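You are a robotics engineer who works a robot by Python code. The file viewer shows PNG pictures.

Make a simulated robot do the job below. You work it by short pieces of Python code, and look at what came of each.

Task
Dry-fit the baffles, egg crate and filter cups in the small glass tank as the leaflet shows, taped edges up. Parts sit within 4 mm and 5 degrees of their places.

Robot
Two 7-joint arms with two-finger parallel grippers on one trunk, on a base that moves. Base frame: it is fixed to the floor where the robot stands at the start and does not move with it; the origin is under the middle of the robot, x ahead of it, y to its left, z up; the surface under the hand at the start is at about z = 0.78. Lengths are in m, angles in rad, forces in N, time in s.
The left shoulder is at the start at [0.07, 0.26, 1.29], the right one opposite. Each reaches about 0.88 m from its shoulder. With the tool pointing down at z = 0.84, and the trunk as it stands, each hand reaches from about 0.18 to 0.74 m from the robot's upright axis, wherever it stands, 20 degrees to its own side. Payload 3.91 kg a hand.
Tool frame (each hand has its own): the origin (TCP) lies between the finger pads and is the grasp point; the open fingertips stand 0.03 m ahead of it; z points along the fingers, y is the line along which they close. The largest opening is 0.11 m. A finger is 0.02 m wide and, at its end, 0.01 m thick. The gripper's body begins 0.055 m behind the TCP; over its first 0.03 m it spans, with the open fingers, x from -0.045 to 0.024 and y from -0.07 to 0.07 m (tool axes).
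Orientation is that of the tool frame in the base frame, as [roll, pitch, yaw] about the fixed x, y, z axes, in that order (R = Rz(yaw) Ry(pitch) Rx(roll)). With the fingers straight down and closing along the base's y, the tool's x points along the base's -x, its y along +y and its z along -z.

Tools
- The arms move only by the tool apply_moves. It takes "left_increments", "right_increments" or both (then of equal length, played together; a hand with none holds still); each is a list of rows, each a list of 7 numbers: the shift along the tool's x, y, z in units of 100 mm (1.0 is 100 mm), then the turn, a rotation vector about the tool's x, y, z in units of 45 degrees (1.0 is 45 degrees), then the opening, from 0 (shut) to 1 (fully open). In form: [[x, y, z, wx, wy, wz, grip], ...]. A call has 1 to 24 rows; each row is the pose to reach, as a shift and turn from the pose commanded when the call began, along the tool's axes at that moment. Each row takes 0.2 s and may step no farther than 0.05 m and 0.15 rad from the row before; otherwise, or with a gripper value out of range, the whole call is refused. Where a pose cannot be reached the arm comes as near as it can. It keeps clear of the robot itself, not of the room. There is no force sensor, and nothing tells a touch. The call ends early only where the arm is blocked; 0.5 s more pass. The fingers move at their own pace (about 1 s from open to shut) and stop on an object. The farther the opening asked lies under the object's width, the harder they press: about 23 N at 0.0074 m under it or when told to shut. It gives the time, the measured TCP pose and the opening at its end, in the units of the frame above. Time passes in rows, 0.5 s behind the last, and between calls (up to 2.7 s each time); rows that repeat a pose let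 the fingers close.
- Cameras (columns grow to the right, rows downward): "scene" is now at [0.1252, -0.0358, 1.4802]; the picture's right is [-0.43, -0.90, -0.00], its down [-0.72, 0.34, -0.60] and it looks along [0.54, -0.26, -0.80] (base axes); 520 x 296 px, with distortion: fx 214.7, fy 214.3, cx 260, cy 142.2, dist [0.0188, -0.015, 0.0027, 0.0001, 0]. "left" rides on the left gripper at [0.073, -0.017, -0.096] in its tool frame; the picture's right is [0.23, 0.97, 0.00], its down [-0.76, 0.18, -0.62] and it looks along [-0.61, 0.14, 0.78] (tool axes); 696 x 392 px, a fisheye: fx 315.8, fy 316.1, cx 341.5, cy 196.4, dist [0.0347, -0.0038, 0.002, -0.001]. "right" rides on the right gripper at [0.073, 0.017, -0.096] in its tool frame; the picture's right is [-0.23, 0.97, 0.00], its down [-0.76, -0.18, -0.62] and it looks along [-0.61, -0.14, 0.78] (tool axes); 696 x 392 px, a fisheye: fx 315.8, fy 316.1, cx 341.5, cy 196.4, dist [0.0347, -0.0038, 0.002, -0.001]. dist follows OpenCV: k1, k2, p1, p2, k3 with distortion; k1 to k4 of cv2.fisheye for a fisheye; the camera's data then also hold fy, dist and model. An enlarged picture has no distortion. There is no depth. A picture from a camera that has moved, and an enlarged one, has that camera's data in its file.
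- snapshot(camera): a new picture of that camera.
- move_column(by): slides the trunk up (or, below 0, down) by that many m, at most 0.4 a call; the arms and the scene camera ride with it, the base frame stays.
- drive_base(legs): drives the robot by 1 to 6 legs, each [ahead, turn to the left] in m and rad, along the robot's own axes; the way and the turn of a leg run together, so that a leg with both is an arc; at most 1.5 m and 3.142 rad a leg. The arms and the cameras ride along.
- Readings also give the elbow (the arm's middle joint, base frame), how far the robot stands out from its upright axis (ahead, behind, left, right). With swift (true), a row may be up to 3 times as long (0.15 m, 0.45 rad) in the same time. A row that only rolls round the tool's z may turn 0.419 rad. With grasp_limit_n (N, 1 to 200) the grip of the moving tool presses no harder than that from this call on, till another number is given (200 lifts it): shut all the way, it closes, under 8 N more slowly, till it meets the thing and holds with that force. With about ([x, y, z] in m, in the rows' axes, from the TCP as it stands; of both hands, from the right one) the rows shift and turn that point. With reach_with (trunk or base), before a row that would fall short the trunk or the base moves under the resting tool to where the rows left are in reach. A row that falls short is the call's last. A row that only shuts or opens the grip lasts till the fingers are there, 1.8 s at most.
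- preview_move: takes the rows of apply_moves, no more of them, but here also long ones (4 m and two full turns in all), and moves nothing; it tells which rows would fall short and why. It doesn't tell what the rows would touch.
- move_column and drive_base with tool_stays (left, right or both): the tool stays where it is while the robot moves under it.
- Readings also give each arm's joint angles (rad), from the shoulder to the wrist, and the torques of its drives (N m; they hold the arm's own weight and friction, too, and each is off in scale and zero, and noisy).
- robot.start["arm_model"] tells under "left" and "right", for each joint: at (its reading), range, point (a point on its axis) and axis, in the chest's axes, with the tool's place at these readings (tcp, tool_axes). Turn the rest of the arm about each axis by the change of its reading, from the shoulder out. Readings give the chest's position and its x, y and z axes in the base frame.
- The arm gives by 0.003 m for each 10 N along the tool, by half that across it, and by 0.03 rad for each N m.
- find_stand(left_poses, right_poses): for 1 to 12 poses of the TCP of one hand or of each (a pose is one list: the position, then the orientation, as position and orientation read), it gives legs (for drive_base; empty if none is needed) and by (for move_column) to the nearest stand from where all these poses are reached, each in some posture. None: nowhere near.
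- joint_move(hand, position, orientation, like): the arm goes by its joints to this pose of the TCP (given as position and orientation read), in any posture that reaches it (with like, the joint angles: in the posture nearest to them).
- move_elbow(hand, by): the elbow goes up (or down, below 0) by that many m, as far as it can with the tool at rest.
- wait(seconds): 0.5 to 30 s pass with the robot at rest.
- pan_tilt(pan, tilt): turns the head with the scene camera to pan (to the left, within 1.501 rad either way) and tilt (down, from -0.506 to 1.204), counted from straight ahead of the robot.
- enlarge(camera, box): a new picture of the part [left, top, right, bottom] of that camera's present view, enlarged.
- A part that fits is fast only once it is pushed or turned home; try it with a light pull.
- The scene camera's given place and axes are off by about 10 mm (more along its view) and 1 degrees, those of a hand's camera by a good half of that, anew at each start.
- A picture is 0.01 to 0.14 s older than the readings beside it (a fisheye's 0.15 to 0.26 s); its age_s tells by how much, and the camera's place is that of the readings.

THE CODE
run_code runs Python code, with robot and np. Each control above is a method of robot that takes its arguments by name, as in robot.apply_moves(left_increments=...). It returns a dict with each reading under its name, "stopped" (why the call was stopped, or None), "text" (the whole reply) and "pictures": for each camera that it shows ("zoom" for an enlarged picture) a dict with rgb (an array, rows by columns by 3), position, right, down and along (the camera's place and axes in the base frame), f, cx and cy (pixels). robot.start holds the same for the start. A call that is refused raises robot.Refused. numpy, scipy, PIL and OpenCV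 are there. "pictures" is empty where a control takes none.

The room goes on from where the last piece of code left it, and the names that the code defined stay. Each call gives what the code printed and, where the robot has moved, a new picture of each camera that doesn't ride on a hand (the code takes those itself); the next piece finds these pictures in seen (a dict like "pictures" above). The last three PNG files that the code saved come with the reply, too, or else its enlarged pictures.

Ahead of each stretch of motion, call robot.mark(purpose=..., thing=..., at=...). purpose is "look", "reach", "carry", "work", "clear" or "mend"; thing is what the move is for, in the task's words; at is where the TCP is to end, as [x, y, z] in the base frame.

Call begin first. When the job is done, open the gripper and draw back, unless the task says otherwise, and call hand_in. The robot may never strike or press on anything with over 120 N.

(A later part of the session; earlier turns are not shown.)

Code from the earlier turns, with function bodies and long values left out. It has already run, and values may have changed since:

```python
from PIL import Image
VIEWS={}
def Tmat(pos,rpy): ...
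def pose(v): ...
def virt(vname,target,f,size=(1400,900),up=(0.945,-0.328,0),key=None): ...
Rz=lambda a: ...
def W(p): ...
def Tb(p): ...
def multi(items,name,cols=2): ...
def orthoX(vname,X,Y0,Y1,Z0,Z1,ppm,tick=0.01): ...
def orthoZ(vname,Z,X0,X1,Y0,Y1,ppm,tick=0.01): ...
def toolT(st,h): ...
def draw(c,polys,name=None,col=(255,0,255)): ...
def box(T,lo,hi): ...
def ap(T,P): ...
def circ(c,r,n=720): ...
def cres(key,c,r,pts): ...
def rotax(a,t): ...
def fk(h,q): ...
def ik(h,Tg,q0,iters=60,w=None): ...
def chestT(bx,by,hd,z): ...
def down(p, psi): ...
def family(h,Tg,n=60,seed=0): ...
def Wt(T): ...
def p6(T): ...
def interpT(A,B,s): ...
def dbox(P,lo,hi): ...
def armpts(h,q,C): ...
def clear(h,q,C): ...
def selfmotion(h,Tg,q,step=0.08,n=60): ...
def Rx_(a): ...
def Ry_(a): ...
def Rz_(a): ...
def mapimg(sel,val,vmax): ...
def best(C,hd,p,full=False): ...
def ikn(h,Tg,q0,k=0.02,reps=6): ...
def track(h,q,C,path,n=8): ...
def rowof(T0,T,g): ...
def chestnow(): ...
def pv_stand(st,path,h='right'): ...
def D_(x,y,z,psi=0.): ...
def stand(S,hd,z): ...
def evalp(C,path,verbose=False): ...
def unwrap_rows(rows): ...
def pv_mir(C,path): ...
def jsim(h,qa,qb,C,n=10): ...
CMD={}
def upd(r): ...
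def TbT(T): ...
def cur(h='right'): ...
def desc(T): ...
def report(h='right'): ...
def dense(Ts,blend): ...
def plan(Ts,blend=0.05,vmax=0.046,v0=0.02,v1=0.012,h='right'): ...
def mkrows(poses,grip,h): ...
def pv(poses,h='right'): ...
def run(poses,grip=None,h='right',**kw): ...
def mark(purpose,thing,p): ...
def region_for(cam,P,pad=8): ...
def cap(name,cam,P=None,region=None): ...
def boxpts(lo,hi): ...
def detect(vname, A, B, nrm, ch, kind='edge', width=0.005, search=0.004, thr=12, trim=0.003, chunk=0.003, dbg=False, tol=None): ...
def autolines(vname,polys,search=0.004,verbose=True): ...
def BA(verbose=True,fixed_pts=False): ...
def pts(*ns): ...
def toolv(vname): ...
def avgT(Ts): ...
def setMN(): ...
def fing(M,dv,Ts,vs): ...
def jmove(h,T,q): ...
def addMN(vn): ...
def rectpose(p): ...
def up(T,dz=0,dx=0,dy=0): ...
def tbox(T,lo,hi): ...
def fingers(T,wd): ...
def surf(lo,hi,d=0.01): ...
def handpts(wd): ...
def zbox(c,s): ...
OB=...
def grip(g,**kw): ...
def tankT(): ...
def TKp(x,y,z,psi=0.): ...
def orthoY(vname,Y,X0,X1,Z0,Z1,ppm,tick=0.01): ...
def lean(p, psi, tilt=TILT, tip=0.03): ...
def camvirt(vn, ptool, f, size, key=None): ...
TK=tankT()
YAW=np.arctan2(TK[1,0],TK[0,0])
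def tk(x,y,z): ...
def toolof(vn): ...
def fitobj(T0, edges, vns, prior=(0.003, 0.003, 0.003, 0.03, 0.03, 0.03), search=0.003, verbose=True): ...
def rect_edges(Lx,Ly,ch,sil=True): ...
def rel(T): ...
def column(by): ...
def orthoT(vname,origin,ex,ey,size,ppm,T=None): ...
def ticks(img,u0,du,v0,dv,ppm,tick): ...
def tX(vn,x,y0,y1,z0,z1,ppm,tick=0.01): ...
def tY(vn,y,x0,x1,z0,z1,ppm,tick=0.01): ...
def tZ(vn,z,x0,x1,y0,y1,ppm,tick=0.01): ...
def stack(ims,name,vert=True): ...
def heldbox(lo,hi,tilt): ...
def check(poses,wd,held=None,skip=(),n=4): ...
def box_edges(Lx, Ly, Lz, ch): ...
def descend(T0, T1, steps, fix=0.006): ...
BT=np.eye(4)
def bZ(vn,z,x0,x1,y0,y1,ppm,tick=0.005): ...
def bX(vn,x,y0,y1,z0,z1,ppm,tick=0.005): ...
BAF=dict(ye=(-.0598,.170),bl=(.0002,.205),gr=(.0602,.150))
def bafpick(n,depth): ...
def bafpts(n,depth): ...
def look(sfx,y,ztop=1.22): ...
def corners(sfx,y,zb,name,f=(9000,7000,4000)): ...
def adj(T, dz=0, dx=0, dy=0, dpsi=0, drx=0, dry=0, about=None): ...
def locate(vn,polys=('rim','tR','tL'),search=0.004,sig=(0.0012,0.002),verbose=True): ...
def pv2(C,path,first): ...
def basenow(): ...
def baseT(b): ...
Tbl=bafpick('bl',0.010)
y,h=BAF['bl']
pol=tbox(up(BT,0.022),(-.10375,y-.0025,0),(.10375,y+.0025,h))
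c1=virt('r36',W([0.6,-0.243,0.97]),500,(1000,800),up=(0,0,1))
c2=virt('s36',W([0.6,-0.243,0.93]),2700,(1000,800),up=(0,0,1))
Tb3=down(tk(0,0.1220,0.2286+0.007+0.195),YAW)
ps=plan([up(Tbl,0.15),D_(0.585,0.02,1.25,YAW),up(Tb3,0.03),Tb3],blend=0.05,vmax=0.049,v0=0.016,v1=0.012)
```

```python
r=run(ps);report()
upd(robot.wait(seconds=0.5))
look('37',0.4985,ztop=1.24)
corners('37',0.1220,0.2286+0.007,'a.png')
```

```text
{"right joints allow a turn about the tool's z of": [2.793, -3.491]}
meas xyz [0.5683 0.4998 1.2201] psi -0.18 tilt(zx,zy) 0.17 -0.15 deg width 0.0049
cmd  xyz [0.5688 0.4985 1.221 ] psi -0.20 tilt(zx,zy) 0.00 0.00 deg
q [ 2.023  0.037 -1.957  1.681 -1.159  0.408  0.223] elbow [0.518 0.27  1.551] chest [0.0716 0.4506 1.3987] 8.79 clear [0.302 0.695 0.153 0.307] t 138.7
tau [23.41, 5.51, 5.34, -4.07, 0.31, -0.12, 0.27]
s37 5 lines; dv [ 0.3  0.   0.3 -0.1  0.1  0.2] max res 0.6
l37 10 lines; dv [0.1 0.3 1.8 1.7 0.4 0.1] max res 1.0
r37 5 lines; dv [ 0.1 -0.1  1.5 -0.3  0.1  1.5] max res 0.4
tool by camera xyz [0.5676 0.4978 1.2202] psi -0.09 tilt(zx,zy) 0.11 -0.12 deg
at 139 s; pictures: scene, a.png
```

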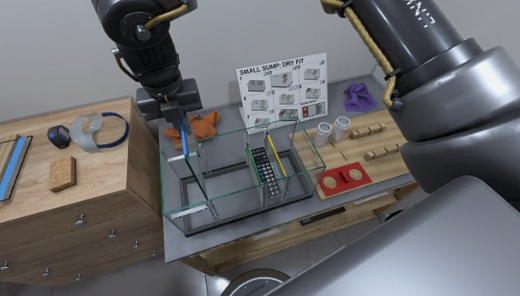

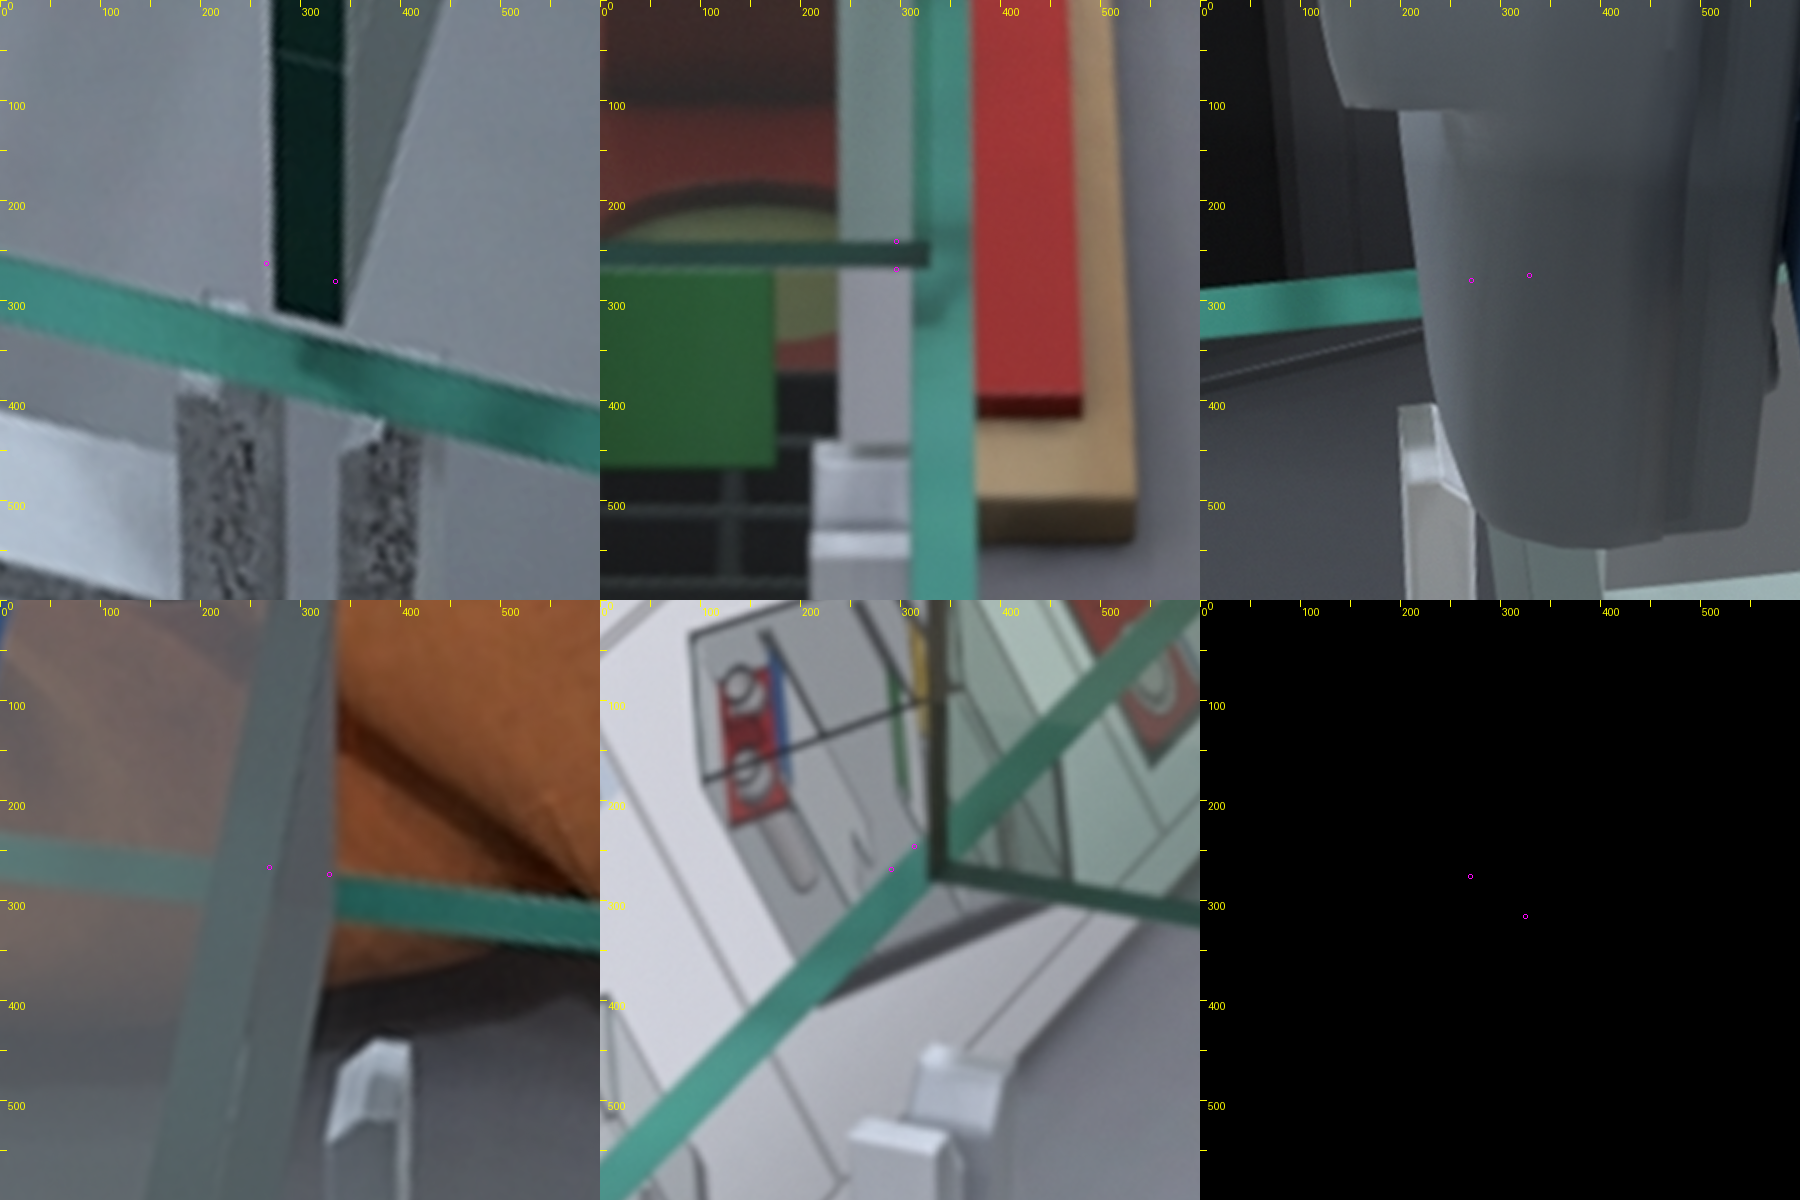

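```python
ppm=12000
ims=[]
for (z0,z1) in((0.40,0.45),(0.30,0.33),(0.222,0.272)):
    a=tY('l37',0.1245,-0.125,-0.075,z0,z1,ppm,0.005);b=tY('l37',0.1245,0.075,0.125,z0,z1,ppm,0.005)
    o=Image.new('RGB',(a.width*2+10,a.height));o.paste(a,(0,0));o.paste(b,(a.width+10,0));ims.append(o)
stack(ims,'a.png')
a=tY('l37',0.1245,-0.15,0.15,0.17,0.47,3500);a.save('b.png')
print(ap(np.linalg.inv(TK),TbT(pose(VIEWS['l37']))[:3,3]),ap(np.linalg.inv(TK),TbT(pose(VIEWS['s37']))[:3,3]))
```

```text
[-0.1059  0.6175  0.4876] [-0.3586  0.05    0.7994]
at 139 s; pictures: a.png, b.png
```

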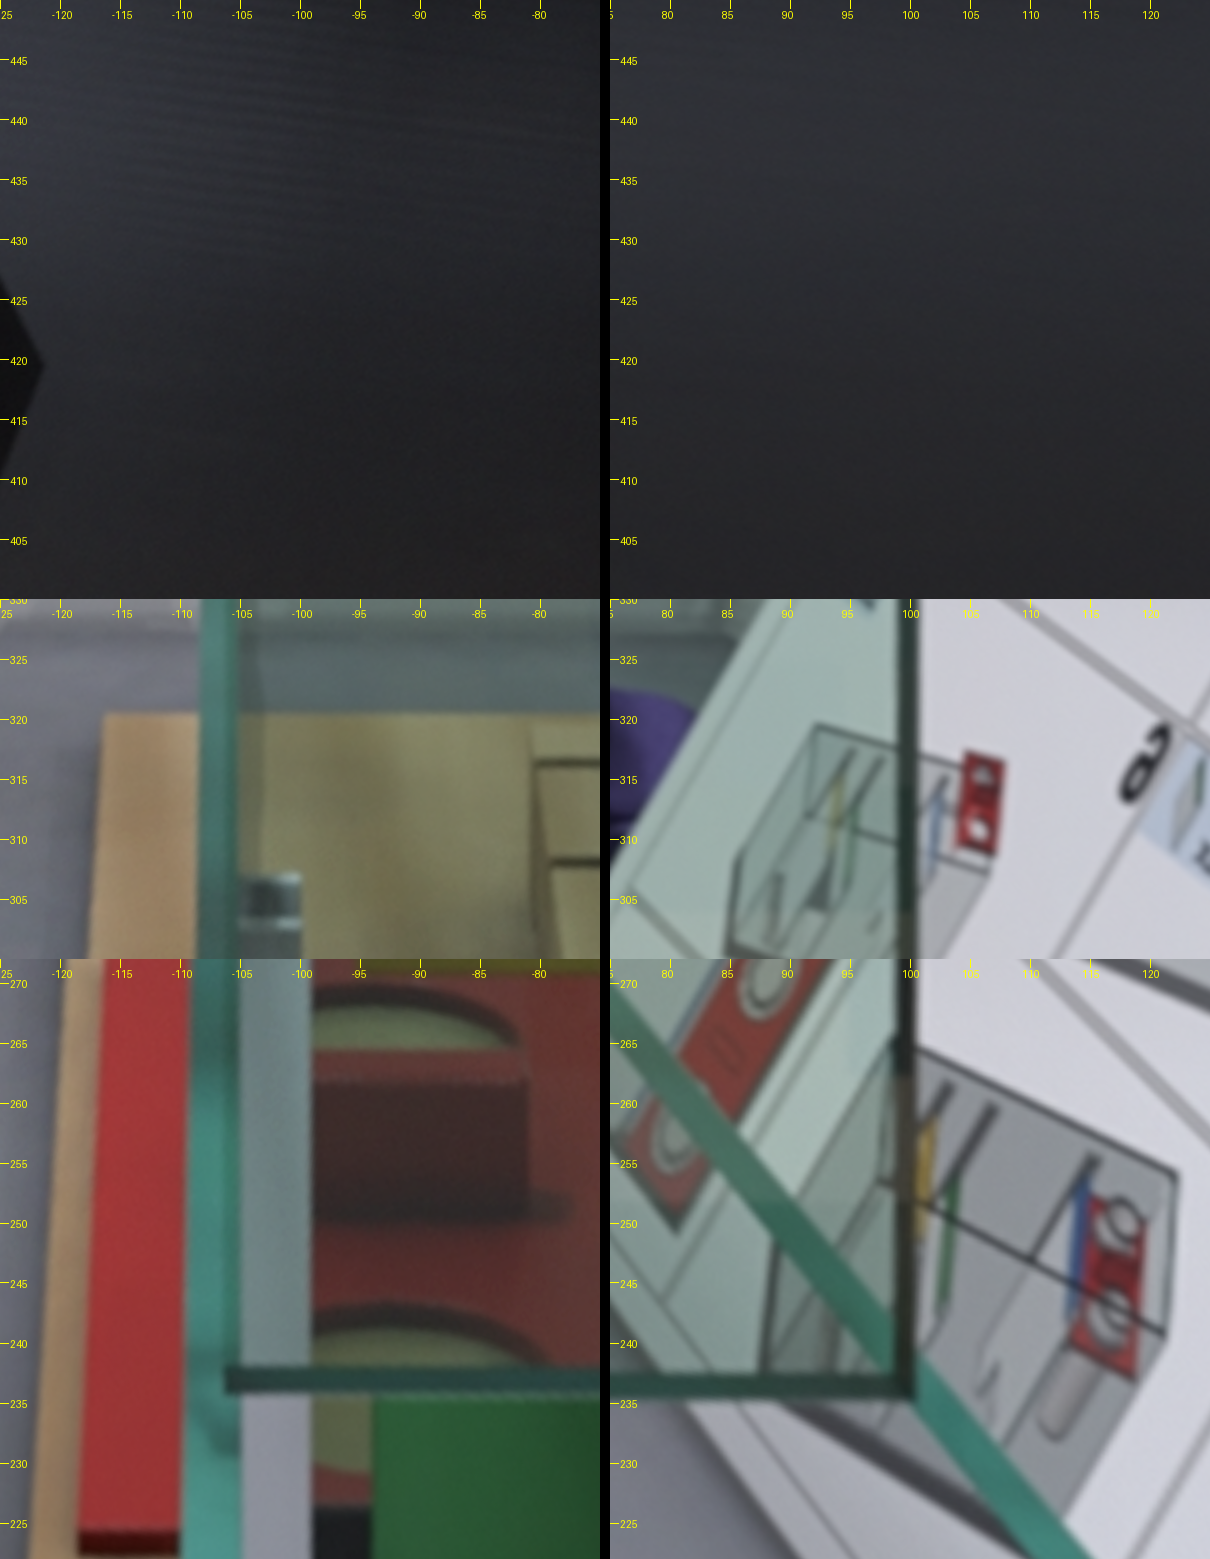

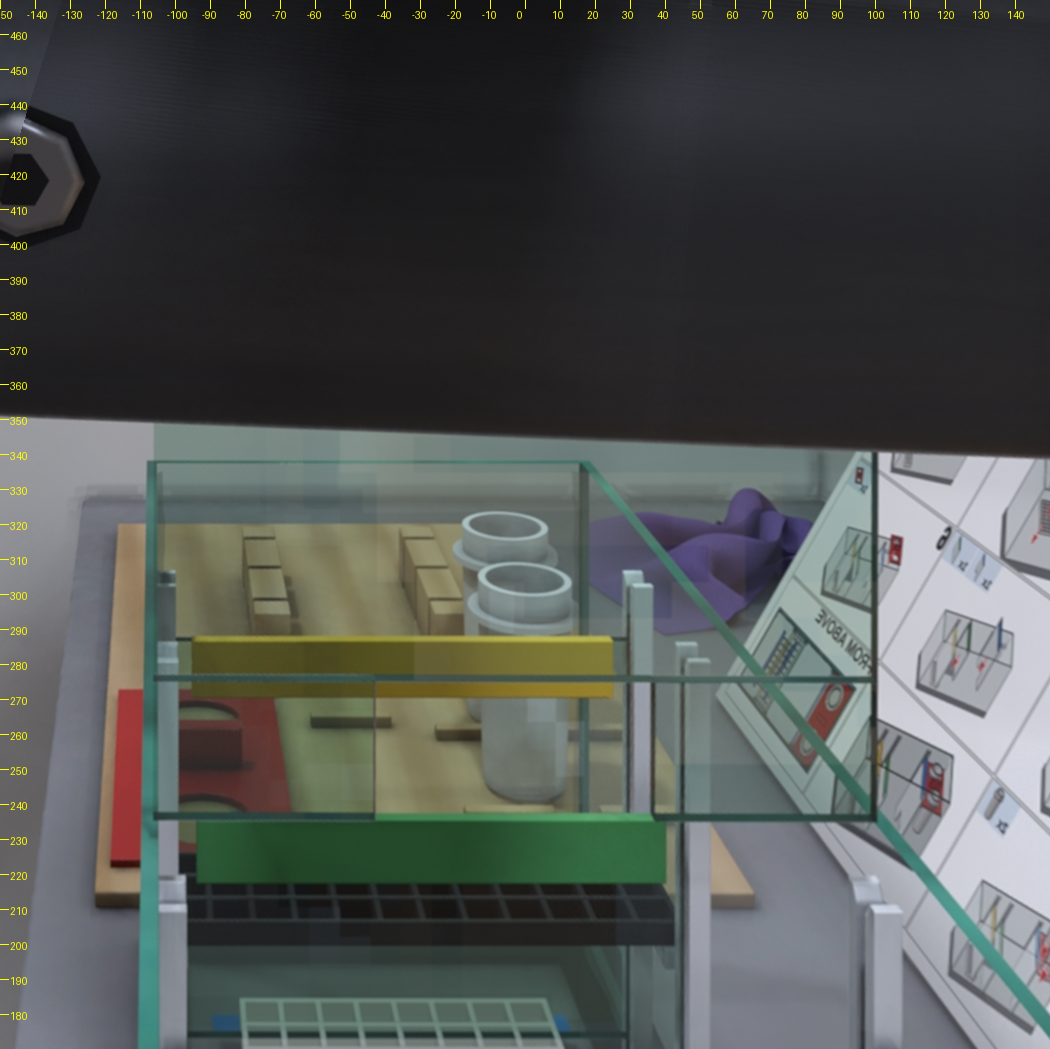

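```python
ppm=14000
ims=[tZ('s37',0.235,0.085,0.12,0.10,0.145,ppm,0.005),tZ('s37',0.235,-0.12,-0.085,0.10,0.145,ppm,0.005),tZ('s37',0.2135,0.085,0.12,0.10,0.145,ppm,0.005),tZ('s37',0.2135,-0.12,-0.085,0.10,0.145,ppm,0.005)]
multi([np.array(i) for i in ims],'a.png',2)
a=tX('s37',-0.1062,0.10,0.145,0.19,0.45,4500,0.01);b=tX('s37',0.101,0.10,0.145,0.19,0.45,4500,0.01)
stack([a,b],'b.png',False)
```

```text
at 139 s; pictures: a.png, b.png
```

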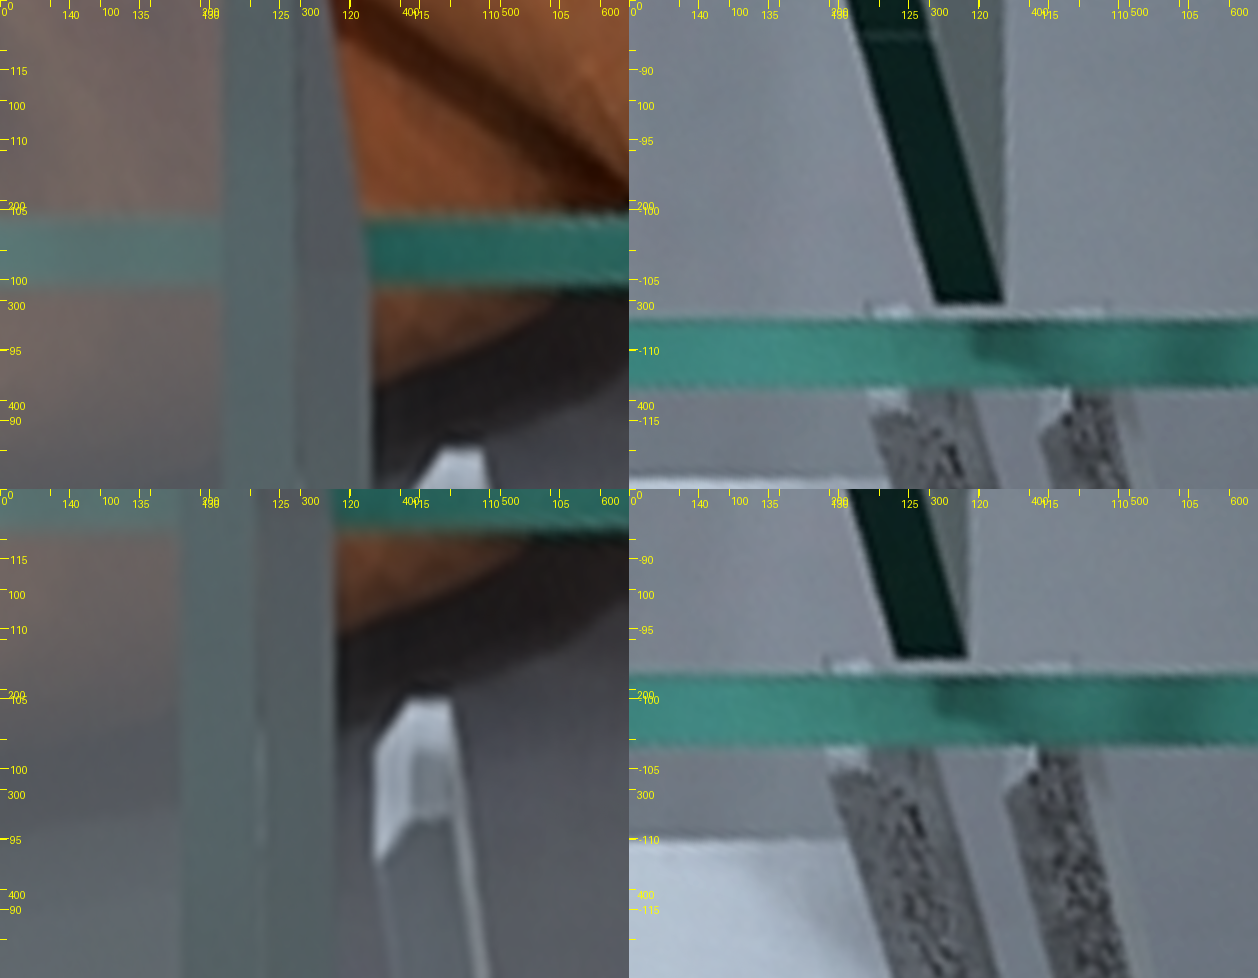

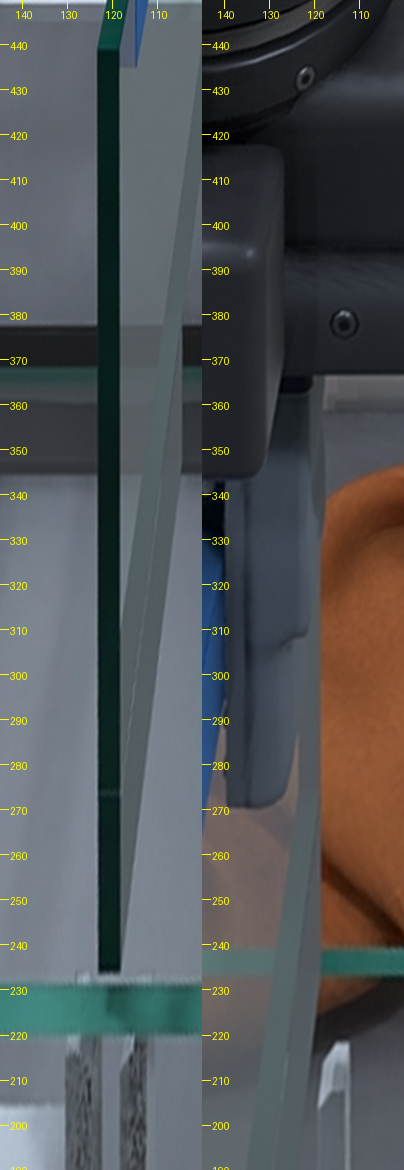

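```python
Tb4=adj(Tb3,dz=-0.003,dx=0.0022,dy=0.0011,dry=-0.1)
r=run([Tb4]);report()
upd(robot.wait(seconds=0.5))
look('38',0.4985,ztop=1.24)
def baffig(sfx,zb,name='a.png'):
    ppm=12000
    a=tY('l'+sfx,0.1245,-0.125,-0.075,zb-0.02,zb+0.025,ppm,0.005);b=tY('l'+sfx,0.1245,0.075,0.125,zb-0.02,zb+0.025,ppm,0.005)
    c=tZ('s'+sfx,zb,-0.125,-0.08,0.097,0.147,ppm,0.005);d=tZ('s'+sfx,zb,0.08,0.125,0.097,0.147,ppm,0.005)
    o=Image.new('RGB',(a.width*2+10,a.height*2+10))
    for im,p in zip((a,b,c,d),((0,0),(a.width+10,0),(0,a.height+10),(a.width+10,a.height+10))): o.paste(im,p)
    o.save(name)
baffig('38',0.2315)
```

```text
{"right joints allow a turn about the tool's z of": [2.793, -3.491]}
meas xyz [0.5695 0.4984 1.2176] psi -0.18 tilt(zx,zy) 0.17 -0.15 deg width 0.0049
cmd  xyz [0.571  0.4996 1.218 ] psi -0.20 tilt(zx,zy) 0.10 0.00 deg
q [ 2.018  0.035 -1.96   1.672 -1.157  0.405  0.22 ] elbow [0.522 0.268 1.551] chest [0.0718 0.4505 1.3987] 8.79 clear [0.3   0.694 0.153 0.309] t 139.8
tau [22.67, 3.99, 5.43, -3.85, 0.4, -0.18, 0.26]
s38 5 lines; dv [ 0.4  0.1  0.3 -0.1  0.1  0.2] max res 0.6
l38 10 lines; dv [ 0.   0.2  1.6  1.6  0.3 -0.1] max res 1.0
r38 6 lines; dv [-0.7 -0.2  0.6 -0.3 -0.4 -0. ] max res 0.3
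tool by camera xyz [0.5696 0.4989 1.2175] psi -0.10 tilt(zx,zy) 0.10 -0.12 deg
at 140 s; pictures: scene, a.png
```

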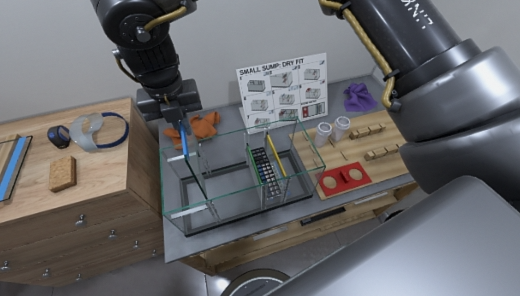

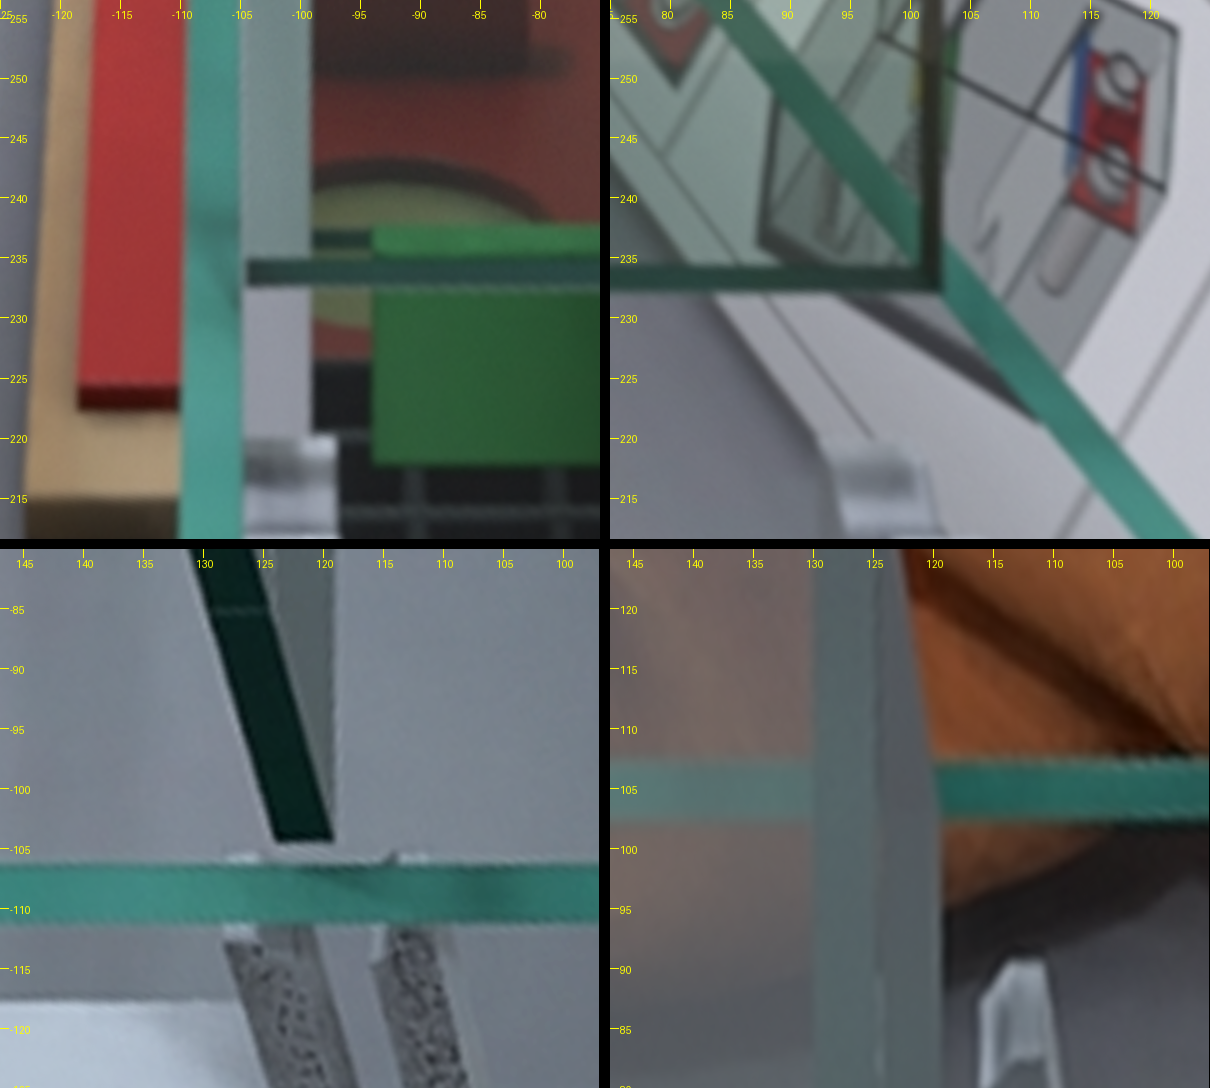

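```python
Tb5=adj(Tb4,dz=-0.036,dx=0.0007,dy=0.0002)
ps=descend(Tb4,Tb5,[0.002,0.003,0.005,0.006,0.006,0.007,0.007],fix=0.002)
r=run(ps);report()
upd(robot.wait(seconds=0.5))
look('39',0.4985,ztop=1.2)
baffig('39',0.1955)
```

```text
{"right joints allow a turn about the tool's z of": [2.793, -3.491]}
meas xyz [0.5698 0.4997 1.1832] psi -0.18 tilt(zx,zy) 0.17 -0.15 deg width 0.0049
cmd  xyz [0.5717 0.4998 1.182 ] psi -0.20 tilt(zx,zy) 0.10 0.00 deg
q [ 1.95   0.024 -1.986  1.667 -1.134  0.337  0.222] elbow [0.526 0.274 1.526] chest [0.0719 0.4505 1.3987] 8.79 clear [0.266 0.694 0.155 0.332] t 142.1
tau [22.93, 3.68, 5.8, -3.44, 0.36, -0.07, 0.31]
s39 5 lines; dv [ 0.3 -0.1 -0.  -0.2  0.4  0.2] max res 0.7
l39 10 lines; dv [-0.3  0.2  1.3  1.6  0.5  0.3] max res 1.0
r39 6 lines; dv [-0.3  0.6 -0.2  0.   0.6  0.5] max res 0.4
tool by camera xyz [0.5706 0.4994 1.1822] psi -0.10 tilt(zx,zy) 0.09 -0.14 deg
at 143 s; pictures: scene, a.png
```

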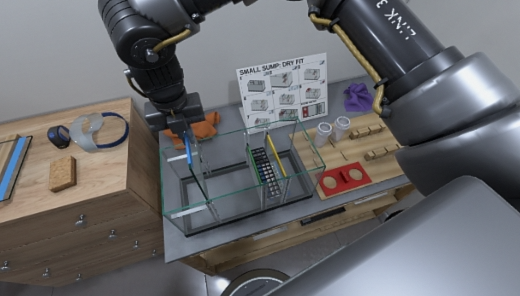

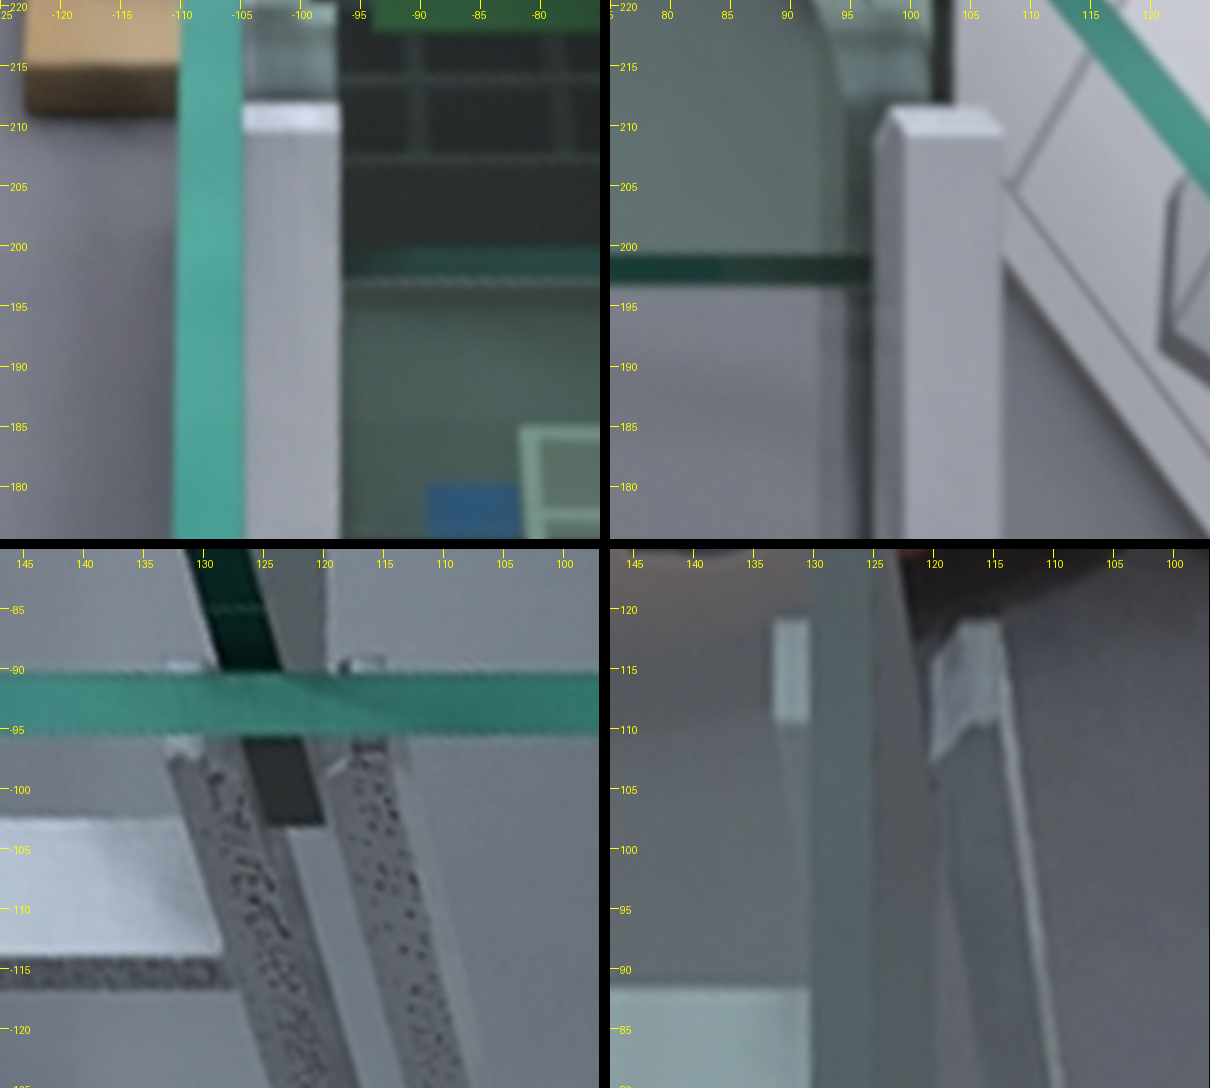

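```python
Tb6=adj(Tb5,dz=0.9847-Tb5[2,3],dx=-0.0001,dy=-0.0002)
ps=descend(Tb5,Tb6,[0.008,0.014,0.019,0.022,0.022,0.022,0.022,0.020,0.016,0.012,0.008,0.006,0.004,0.002],fix=0.1)
check(ps,0.005);print(pv(ps))
r=run(ps);report()
upd(robot.wait(seconds=0.5))
look('40',0.4985,ztop=1.06)
a=tY('l40',0.1245,-0.125,0.125,-0.02,0.25,4500);b=tX('s40',-0.1037,0.09,0.155,-0.02,0.25,4500)
stack([a,b],'a.png',False)
```

```text
rows 14 near: []
every row is in reach
{"right joints allow a turn about the tool's z of": [3.142, -3.316]}
meas xyz [0.5719 0.499  0.9847] psi -0.18 tilt(zx,zy) 0.29 -0.15 deg width 0.0049
cmd  xyz [0.5716 0.4996 0.9847] psi -0.20 tilt(zx,zy) 0.10 0.00 deg
q [ 1.573 -0.056 -2.189  1.447 -0.958  0.072  0.112] elbow [0.544 0.303 1.385] chest [0.072  0.4501 1.4009] 8.79 clear [0.094 0.694 0.159 0.345] t 145.8
tau [23.42, 0.86, 5.12, -1.21, 0.47, 0.09, 0.2]
s40 5 lines; dv [ 0.3  0.1  0.3  0.  -0.1  0.3] max res 0.5
l40 9 lines; dv [-0.   0.1  1.6  1.5  0.4  0.9] max res 1.0
r40 5 lines; dv [-0.1 -0.  -1.6  1.1 -0.6  0.6] max res 0.8
tool by camera xyz [0.5715 0.4992 0.9853] psi -0.16 tilt(zx,zy) 0.14 -0.14 deg
at 146 s; pictures: scene, a.png
```

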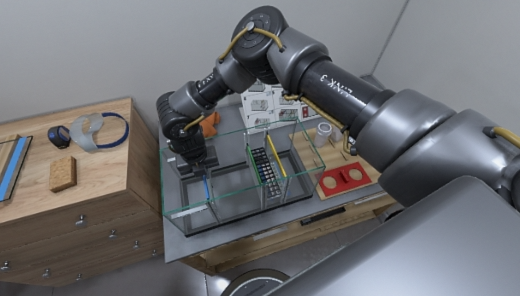

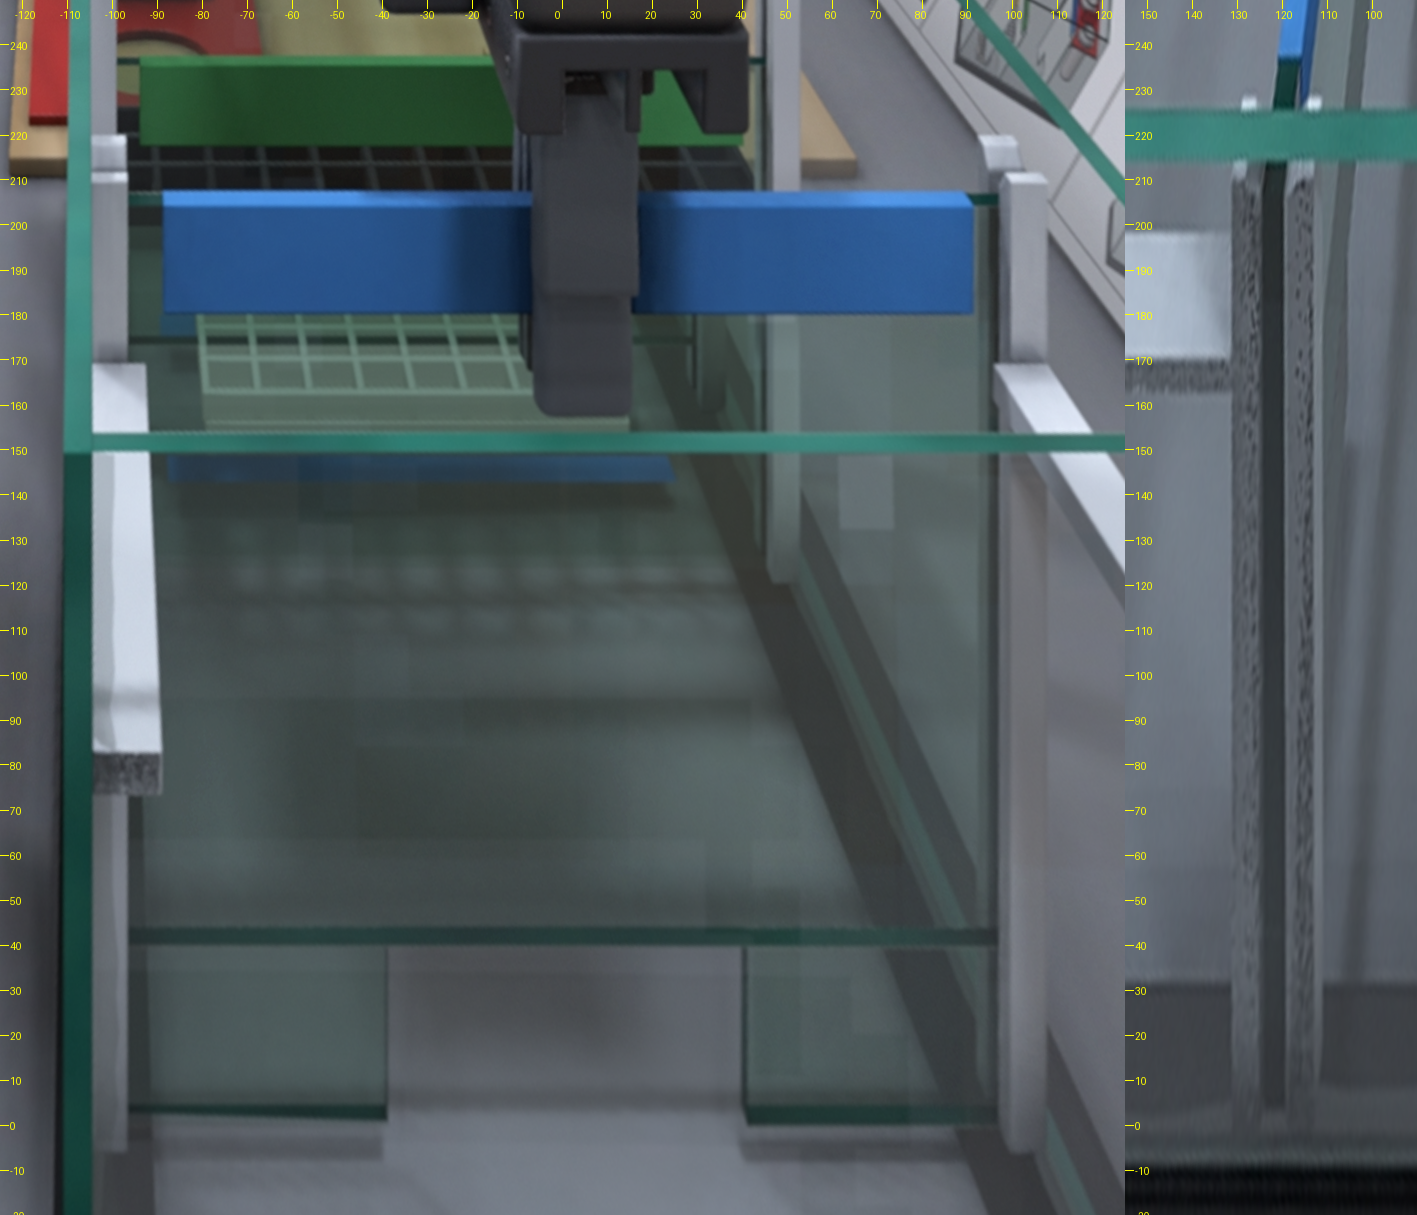

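```python
OB['bl']=((0.464,0.4955,0.79),(0.673,0.5015,0.9955))
Tc=up(Tb6,0.06)
mark('clear','blue baffle',Tc[:3,3])
ps=[Tb6,up(Tb6,0.010),up(Tb6,0.032),Tc]
r=run(ps,0.030/0.11)
# the hand stood 0.2 mm off the command here, so the command is kept as the estimate
c_,yaw_,L_,W_=rectpose('red');print(c_,np.degrees(yaw_),L_,W_)
Tr=D_(0.4876,-0.0176,0.825,np.radians(-0.16));Trh=up(Tr,0.05)
ps=plan([D_(0.5716,0.4996,1.095,YAW),D_(0.505,0.06,1.095,YAW),up(Tr,0.14),Trh],blend=0.05,vmax=0.049,v0=0.03,v1=0.016)
check(ps,0.036);print(pv(ps))
```

```text
{"right joints allow a turn about the tool's z of": [2.967, -3.316]}
[ 0.4875 -0.0178  0.7933] -0.18030406566232718 0.09959886744315556 0.20655818656397767
rows 17 near: ['fing/handle 29@16', 'fing/bl 29@0']
every row is in reach
at 148 s; pictures: scene
```

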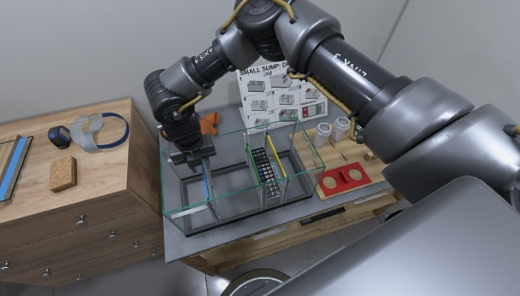

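```python
mark('reach','red plate (cup holder)',Tr[:3,3])
r=run(ps,0.034/0.11);report()
upd(robot.wait(seconds=0.5))
cap('r41','right',region=(0,0,696,392));cap('s41','scene',boxpts((.43,-.33,.79),(.72,.63,1.04)))
locate('r41',('rim','red','board'));locate('s41',('rim','red','board','tR','tL'))
print('tool by camera',desc(toolof('r41')))
RT=Tmat([0.4875,-0.0178,0.7932],[0,0,np.radians(-0.17)])
pol=list(tbox(RT,(-.0498,-.10335,-0.005),(.0498,.10335,0)))+list(tbox(RT,(-.025,-.006,0),(.025,.006,0.025)))
c1=virt('r41',W([0.4876,-0.0176,0.80]),900,(1200,800),up=(0,0,1));c2=virt('s41',W([0.4876,-0.0176,0.82]),3000,(800,800),up=(0,0,1))
stack([Image.fromarray(draw(c1,pol)),Image.fromarray(draw(c2,pol))],'a.png',False)
```

```text
{"right joints allow a turn about the tool's z of": [4.014, -2.094]}
meas xyz [ 0.4883 -0.0181  0.8759] psi -0.30 tilt(zx,zy) 0.29 -0.15 deg width 0.0341
cmd  xyz [ 0.4876 -0.0176  0.875 ] psi -0.16 tilt(zx,zy) 0.00 0.00 deg
q [ 1.194  1.19  -2.133  1.651 -0.663 -0.202 -1.009] elbow [ 0.378 -0.112  1.327] chest [0.0723 0.4492 1.4017] 8.79 clear [0.109 0.378 0.159 0.433] t 152.5
tau [10.18, 7.77, 3.53, -0.09, 0.31, -0.19, 0.32]
r41 4 lines; dv [ 0.5  0.6  0.  -0.2  0.1 -0.8] max res 1.2
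s41 13 lines; dv [0.2 0.2 0.2 0.1 0.3 0.2] max res 0.5
tool by camera xyz [ 0.4885 -0.0184  0.8749] psi -0.15 tilt(zx,zy) 0.17 -0.12 deg
at 153 s; pictures: scene, a.png
```

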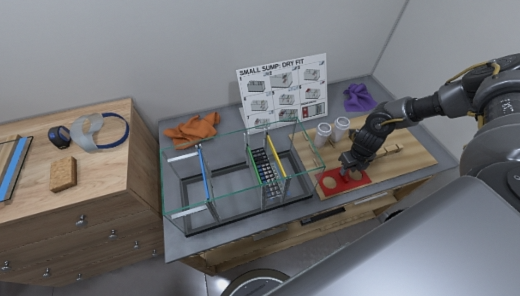

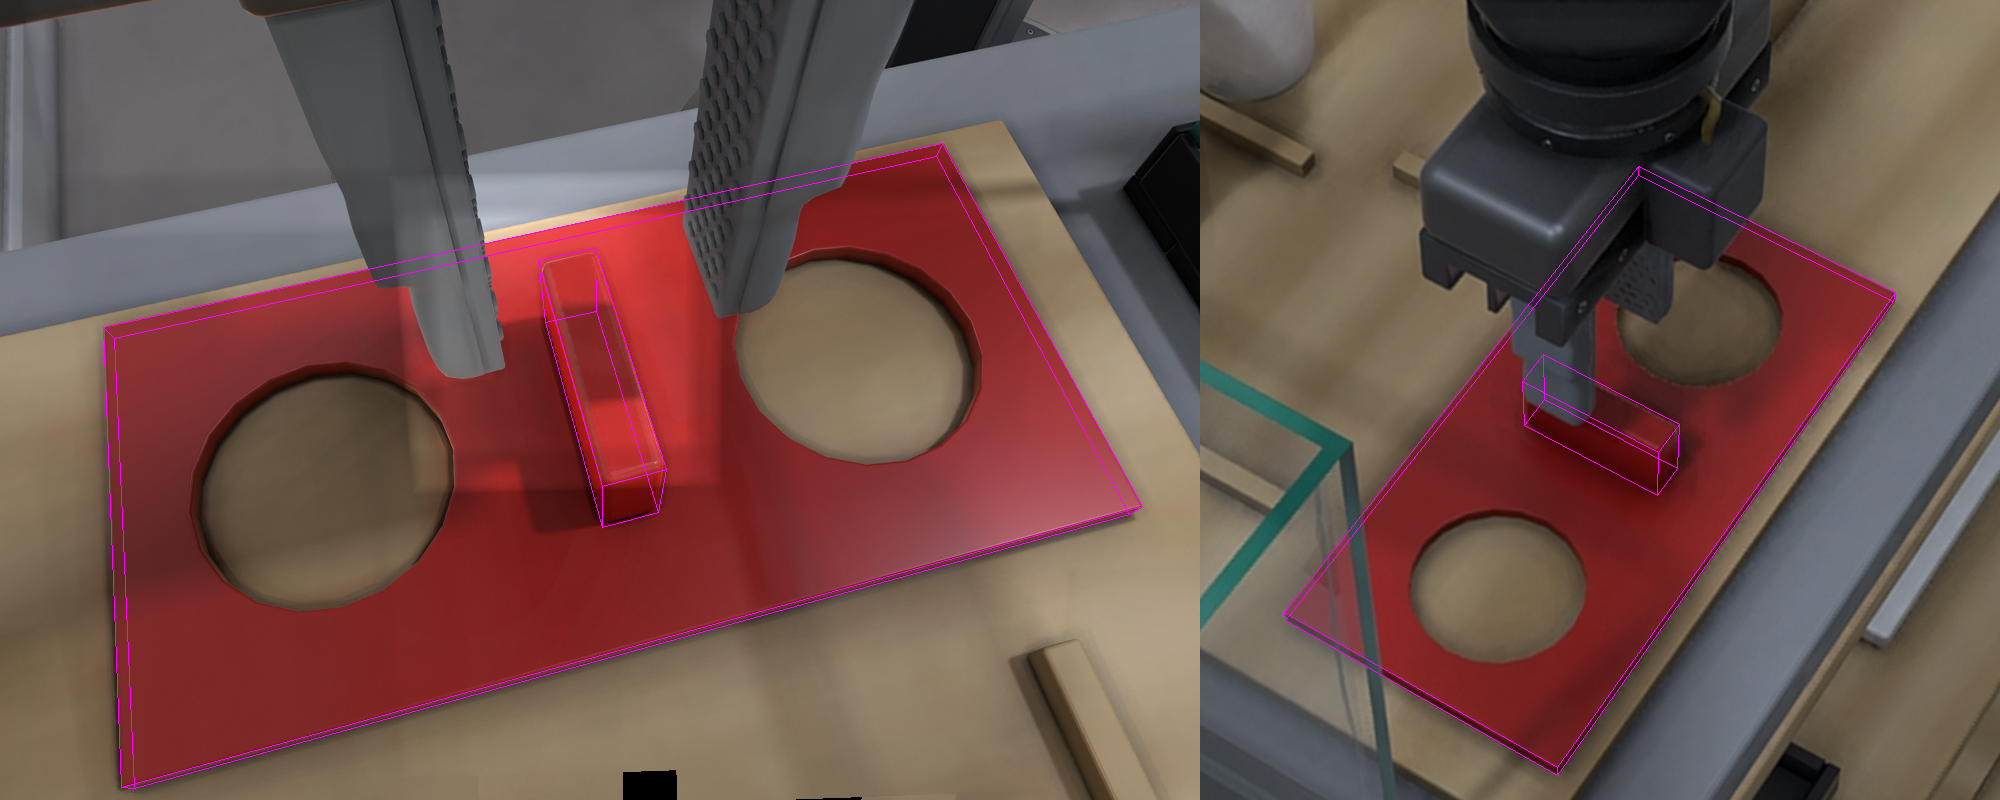

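```python
CMD['right']=D_(0.4884,-0.0183,0.8750,np.radians(-0.16))
Tr=D_(0.4875,-0.0178,0.8258,np.radians(-0.17))
ps=descend(CMD['right'],Tr,[0.012,0.018,0.013,0.006],fix=0.02)
r=run(ps);report()
grip(0.0)
mark('carry','red plate (cup holder)',tk(0,0.183,0.1733+0.005+0.0326))
r=run([up(Tr,0.004),up(Tr,0.015)]);report()
upd(robot.wait(seconds=0.5))
cap('r42','right',region=(0,0,696,392));cap('s42','scene',boxpts((.43,-.33,.79),(.72,.63,1.04)))
locate('r42',('rim','board'));locate('s42',('rim','board','tR','tL'))
print('tool by camera',desc(toolof('r42')))
RT2=up(RT,0.015)
pol=list(tbox(RT2,(-.0498,-.10335,-0.005),(.0498,.10335,0)))+list(tbox(RT2,(-.025,-.006,0),(.025,.006,0.025)))
c1=virt('r42',W([0.4876,-0.0176,0.81]),600,(1200,800),up=(0,0,1));c2=virt('s42',W([0.4876,-0.0176,0.82]),3000,(800,800),up=(0,0,1))
stack([Image.fromarray(draw(c1,pol)),Image.fromarray(draw(c2,pol))],'a.png',False)
```

```text
{"right joints allow a turn about the tool's z of": [4.189, -2.094]}
meas xyz [ 0.487  -0.0167  0.8269] psi -0.30 tilt(zx,zy) 0.29 -0.15 deg width 0.0341
cmd  xyz [ 0.4875 -0.0178  0.8258] psi -0.17 tilt(zx,zy) 0.00 0.00 deg
q [ 1.066  1.098 -2.131  1.51  -0.546 -0.173 -1.026] elbow [ 0.393 -0.092  1.292] chest [0.0723 0.4492 1.4017] 8.79 clear [0.108 0.397 0.159 0.435] t 154.3
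tau [11.86, 10.09, 3.46, -0.25, 0.35, -0.08, 0.29]
{"right joints allow a turn about the tool's z of": [4.189, -2.094]}
width 0.0113
{"right joints allow a turn about the tool's z of": [4.189, -2.094]}
meas xyz [ 0.4865 -0.0181  0.841 ] psi -0.30 tilt(zx,zy) 0.29 -0.15 deg width 0.0113
cmd  xyz [ 0.4875 -0.0178  0.8408] psi -0.17 tilt(zx,zy) 0.00 0.00 deg
q [ 1.1    1.127 -2.124  1.555 -0.581 -0.187 -1.023] elbow [ 0.386 -0.098  1.305] chest [0.072  0.4493 1.4016] 8.79 clear [0.107 0.391 0.159 0.442] t 155.9
tau [11.58, 10.2, 3.13, -0.18, 0.34, -0.12, 0.32]
r42 2 lines; dv [-0.6  1.  -0.4 -0.1 -0.2 -0.7] max res 0.1
s42 11 lines; dv [0.1 0.1 0.3 0.1 0.3 0.2] max res 0.6
tool by camera xyz [ 0.4877 -0.0171  0.84  ] psi -0.18 tilt(zx,zy) 0.14 -0.09 deg
at 156 s; pictures: scene, a.png
```

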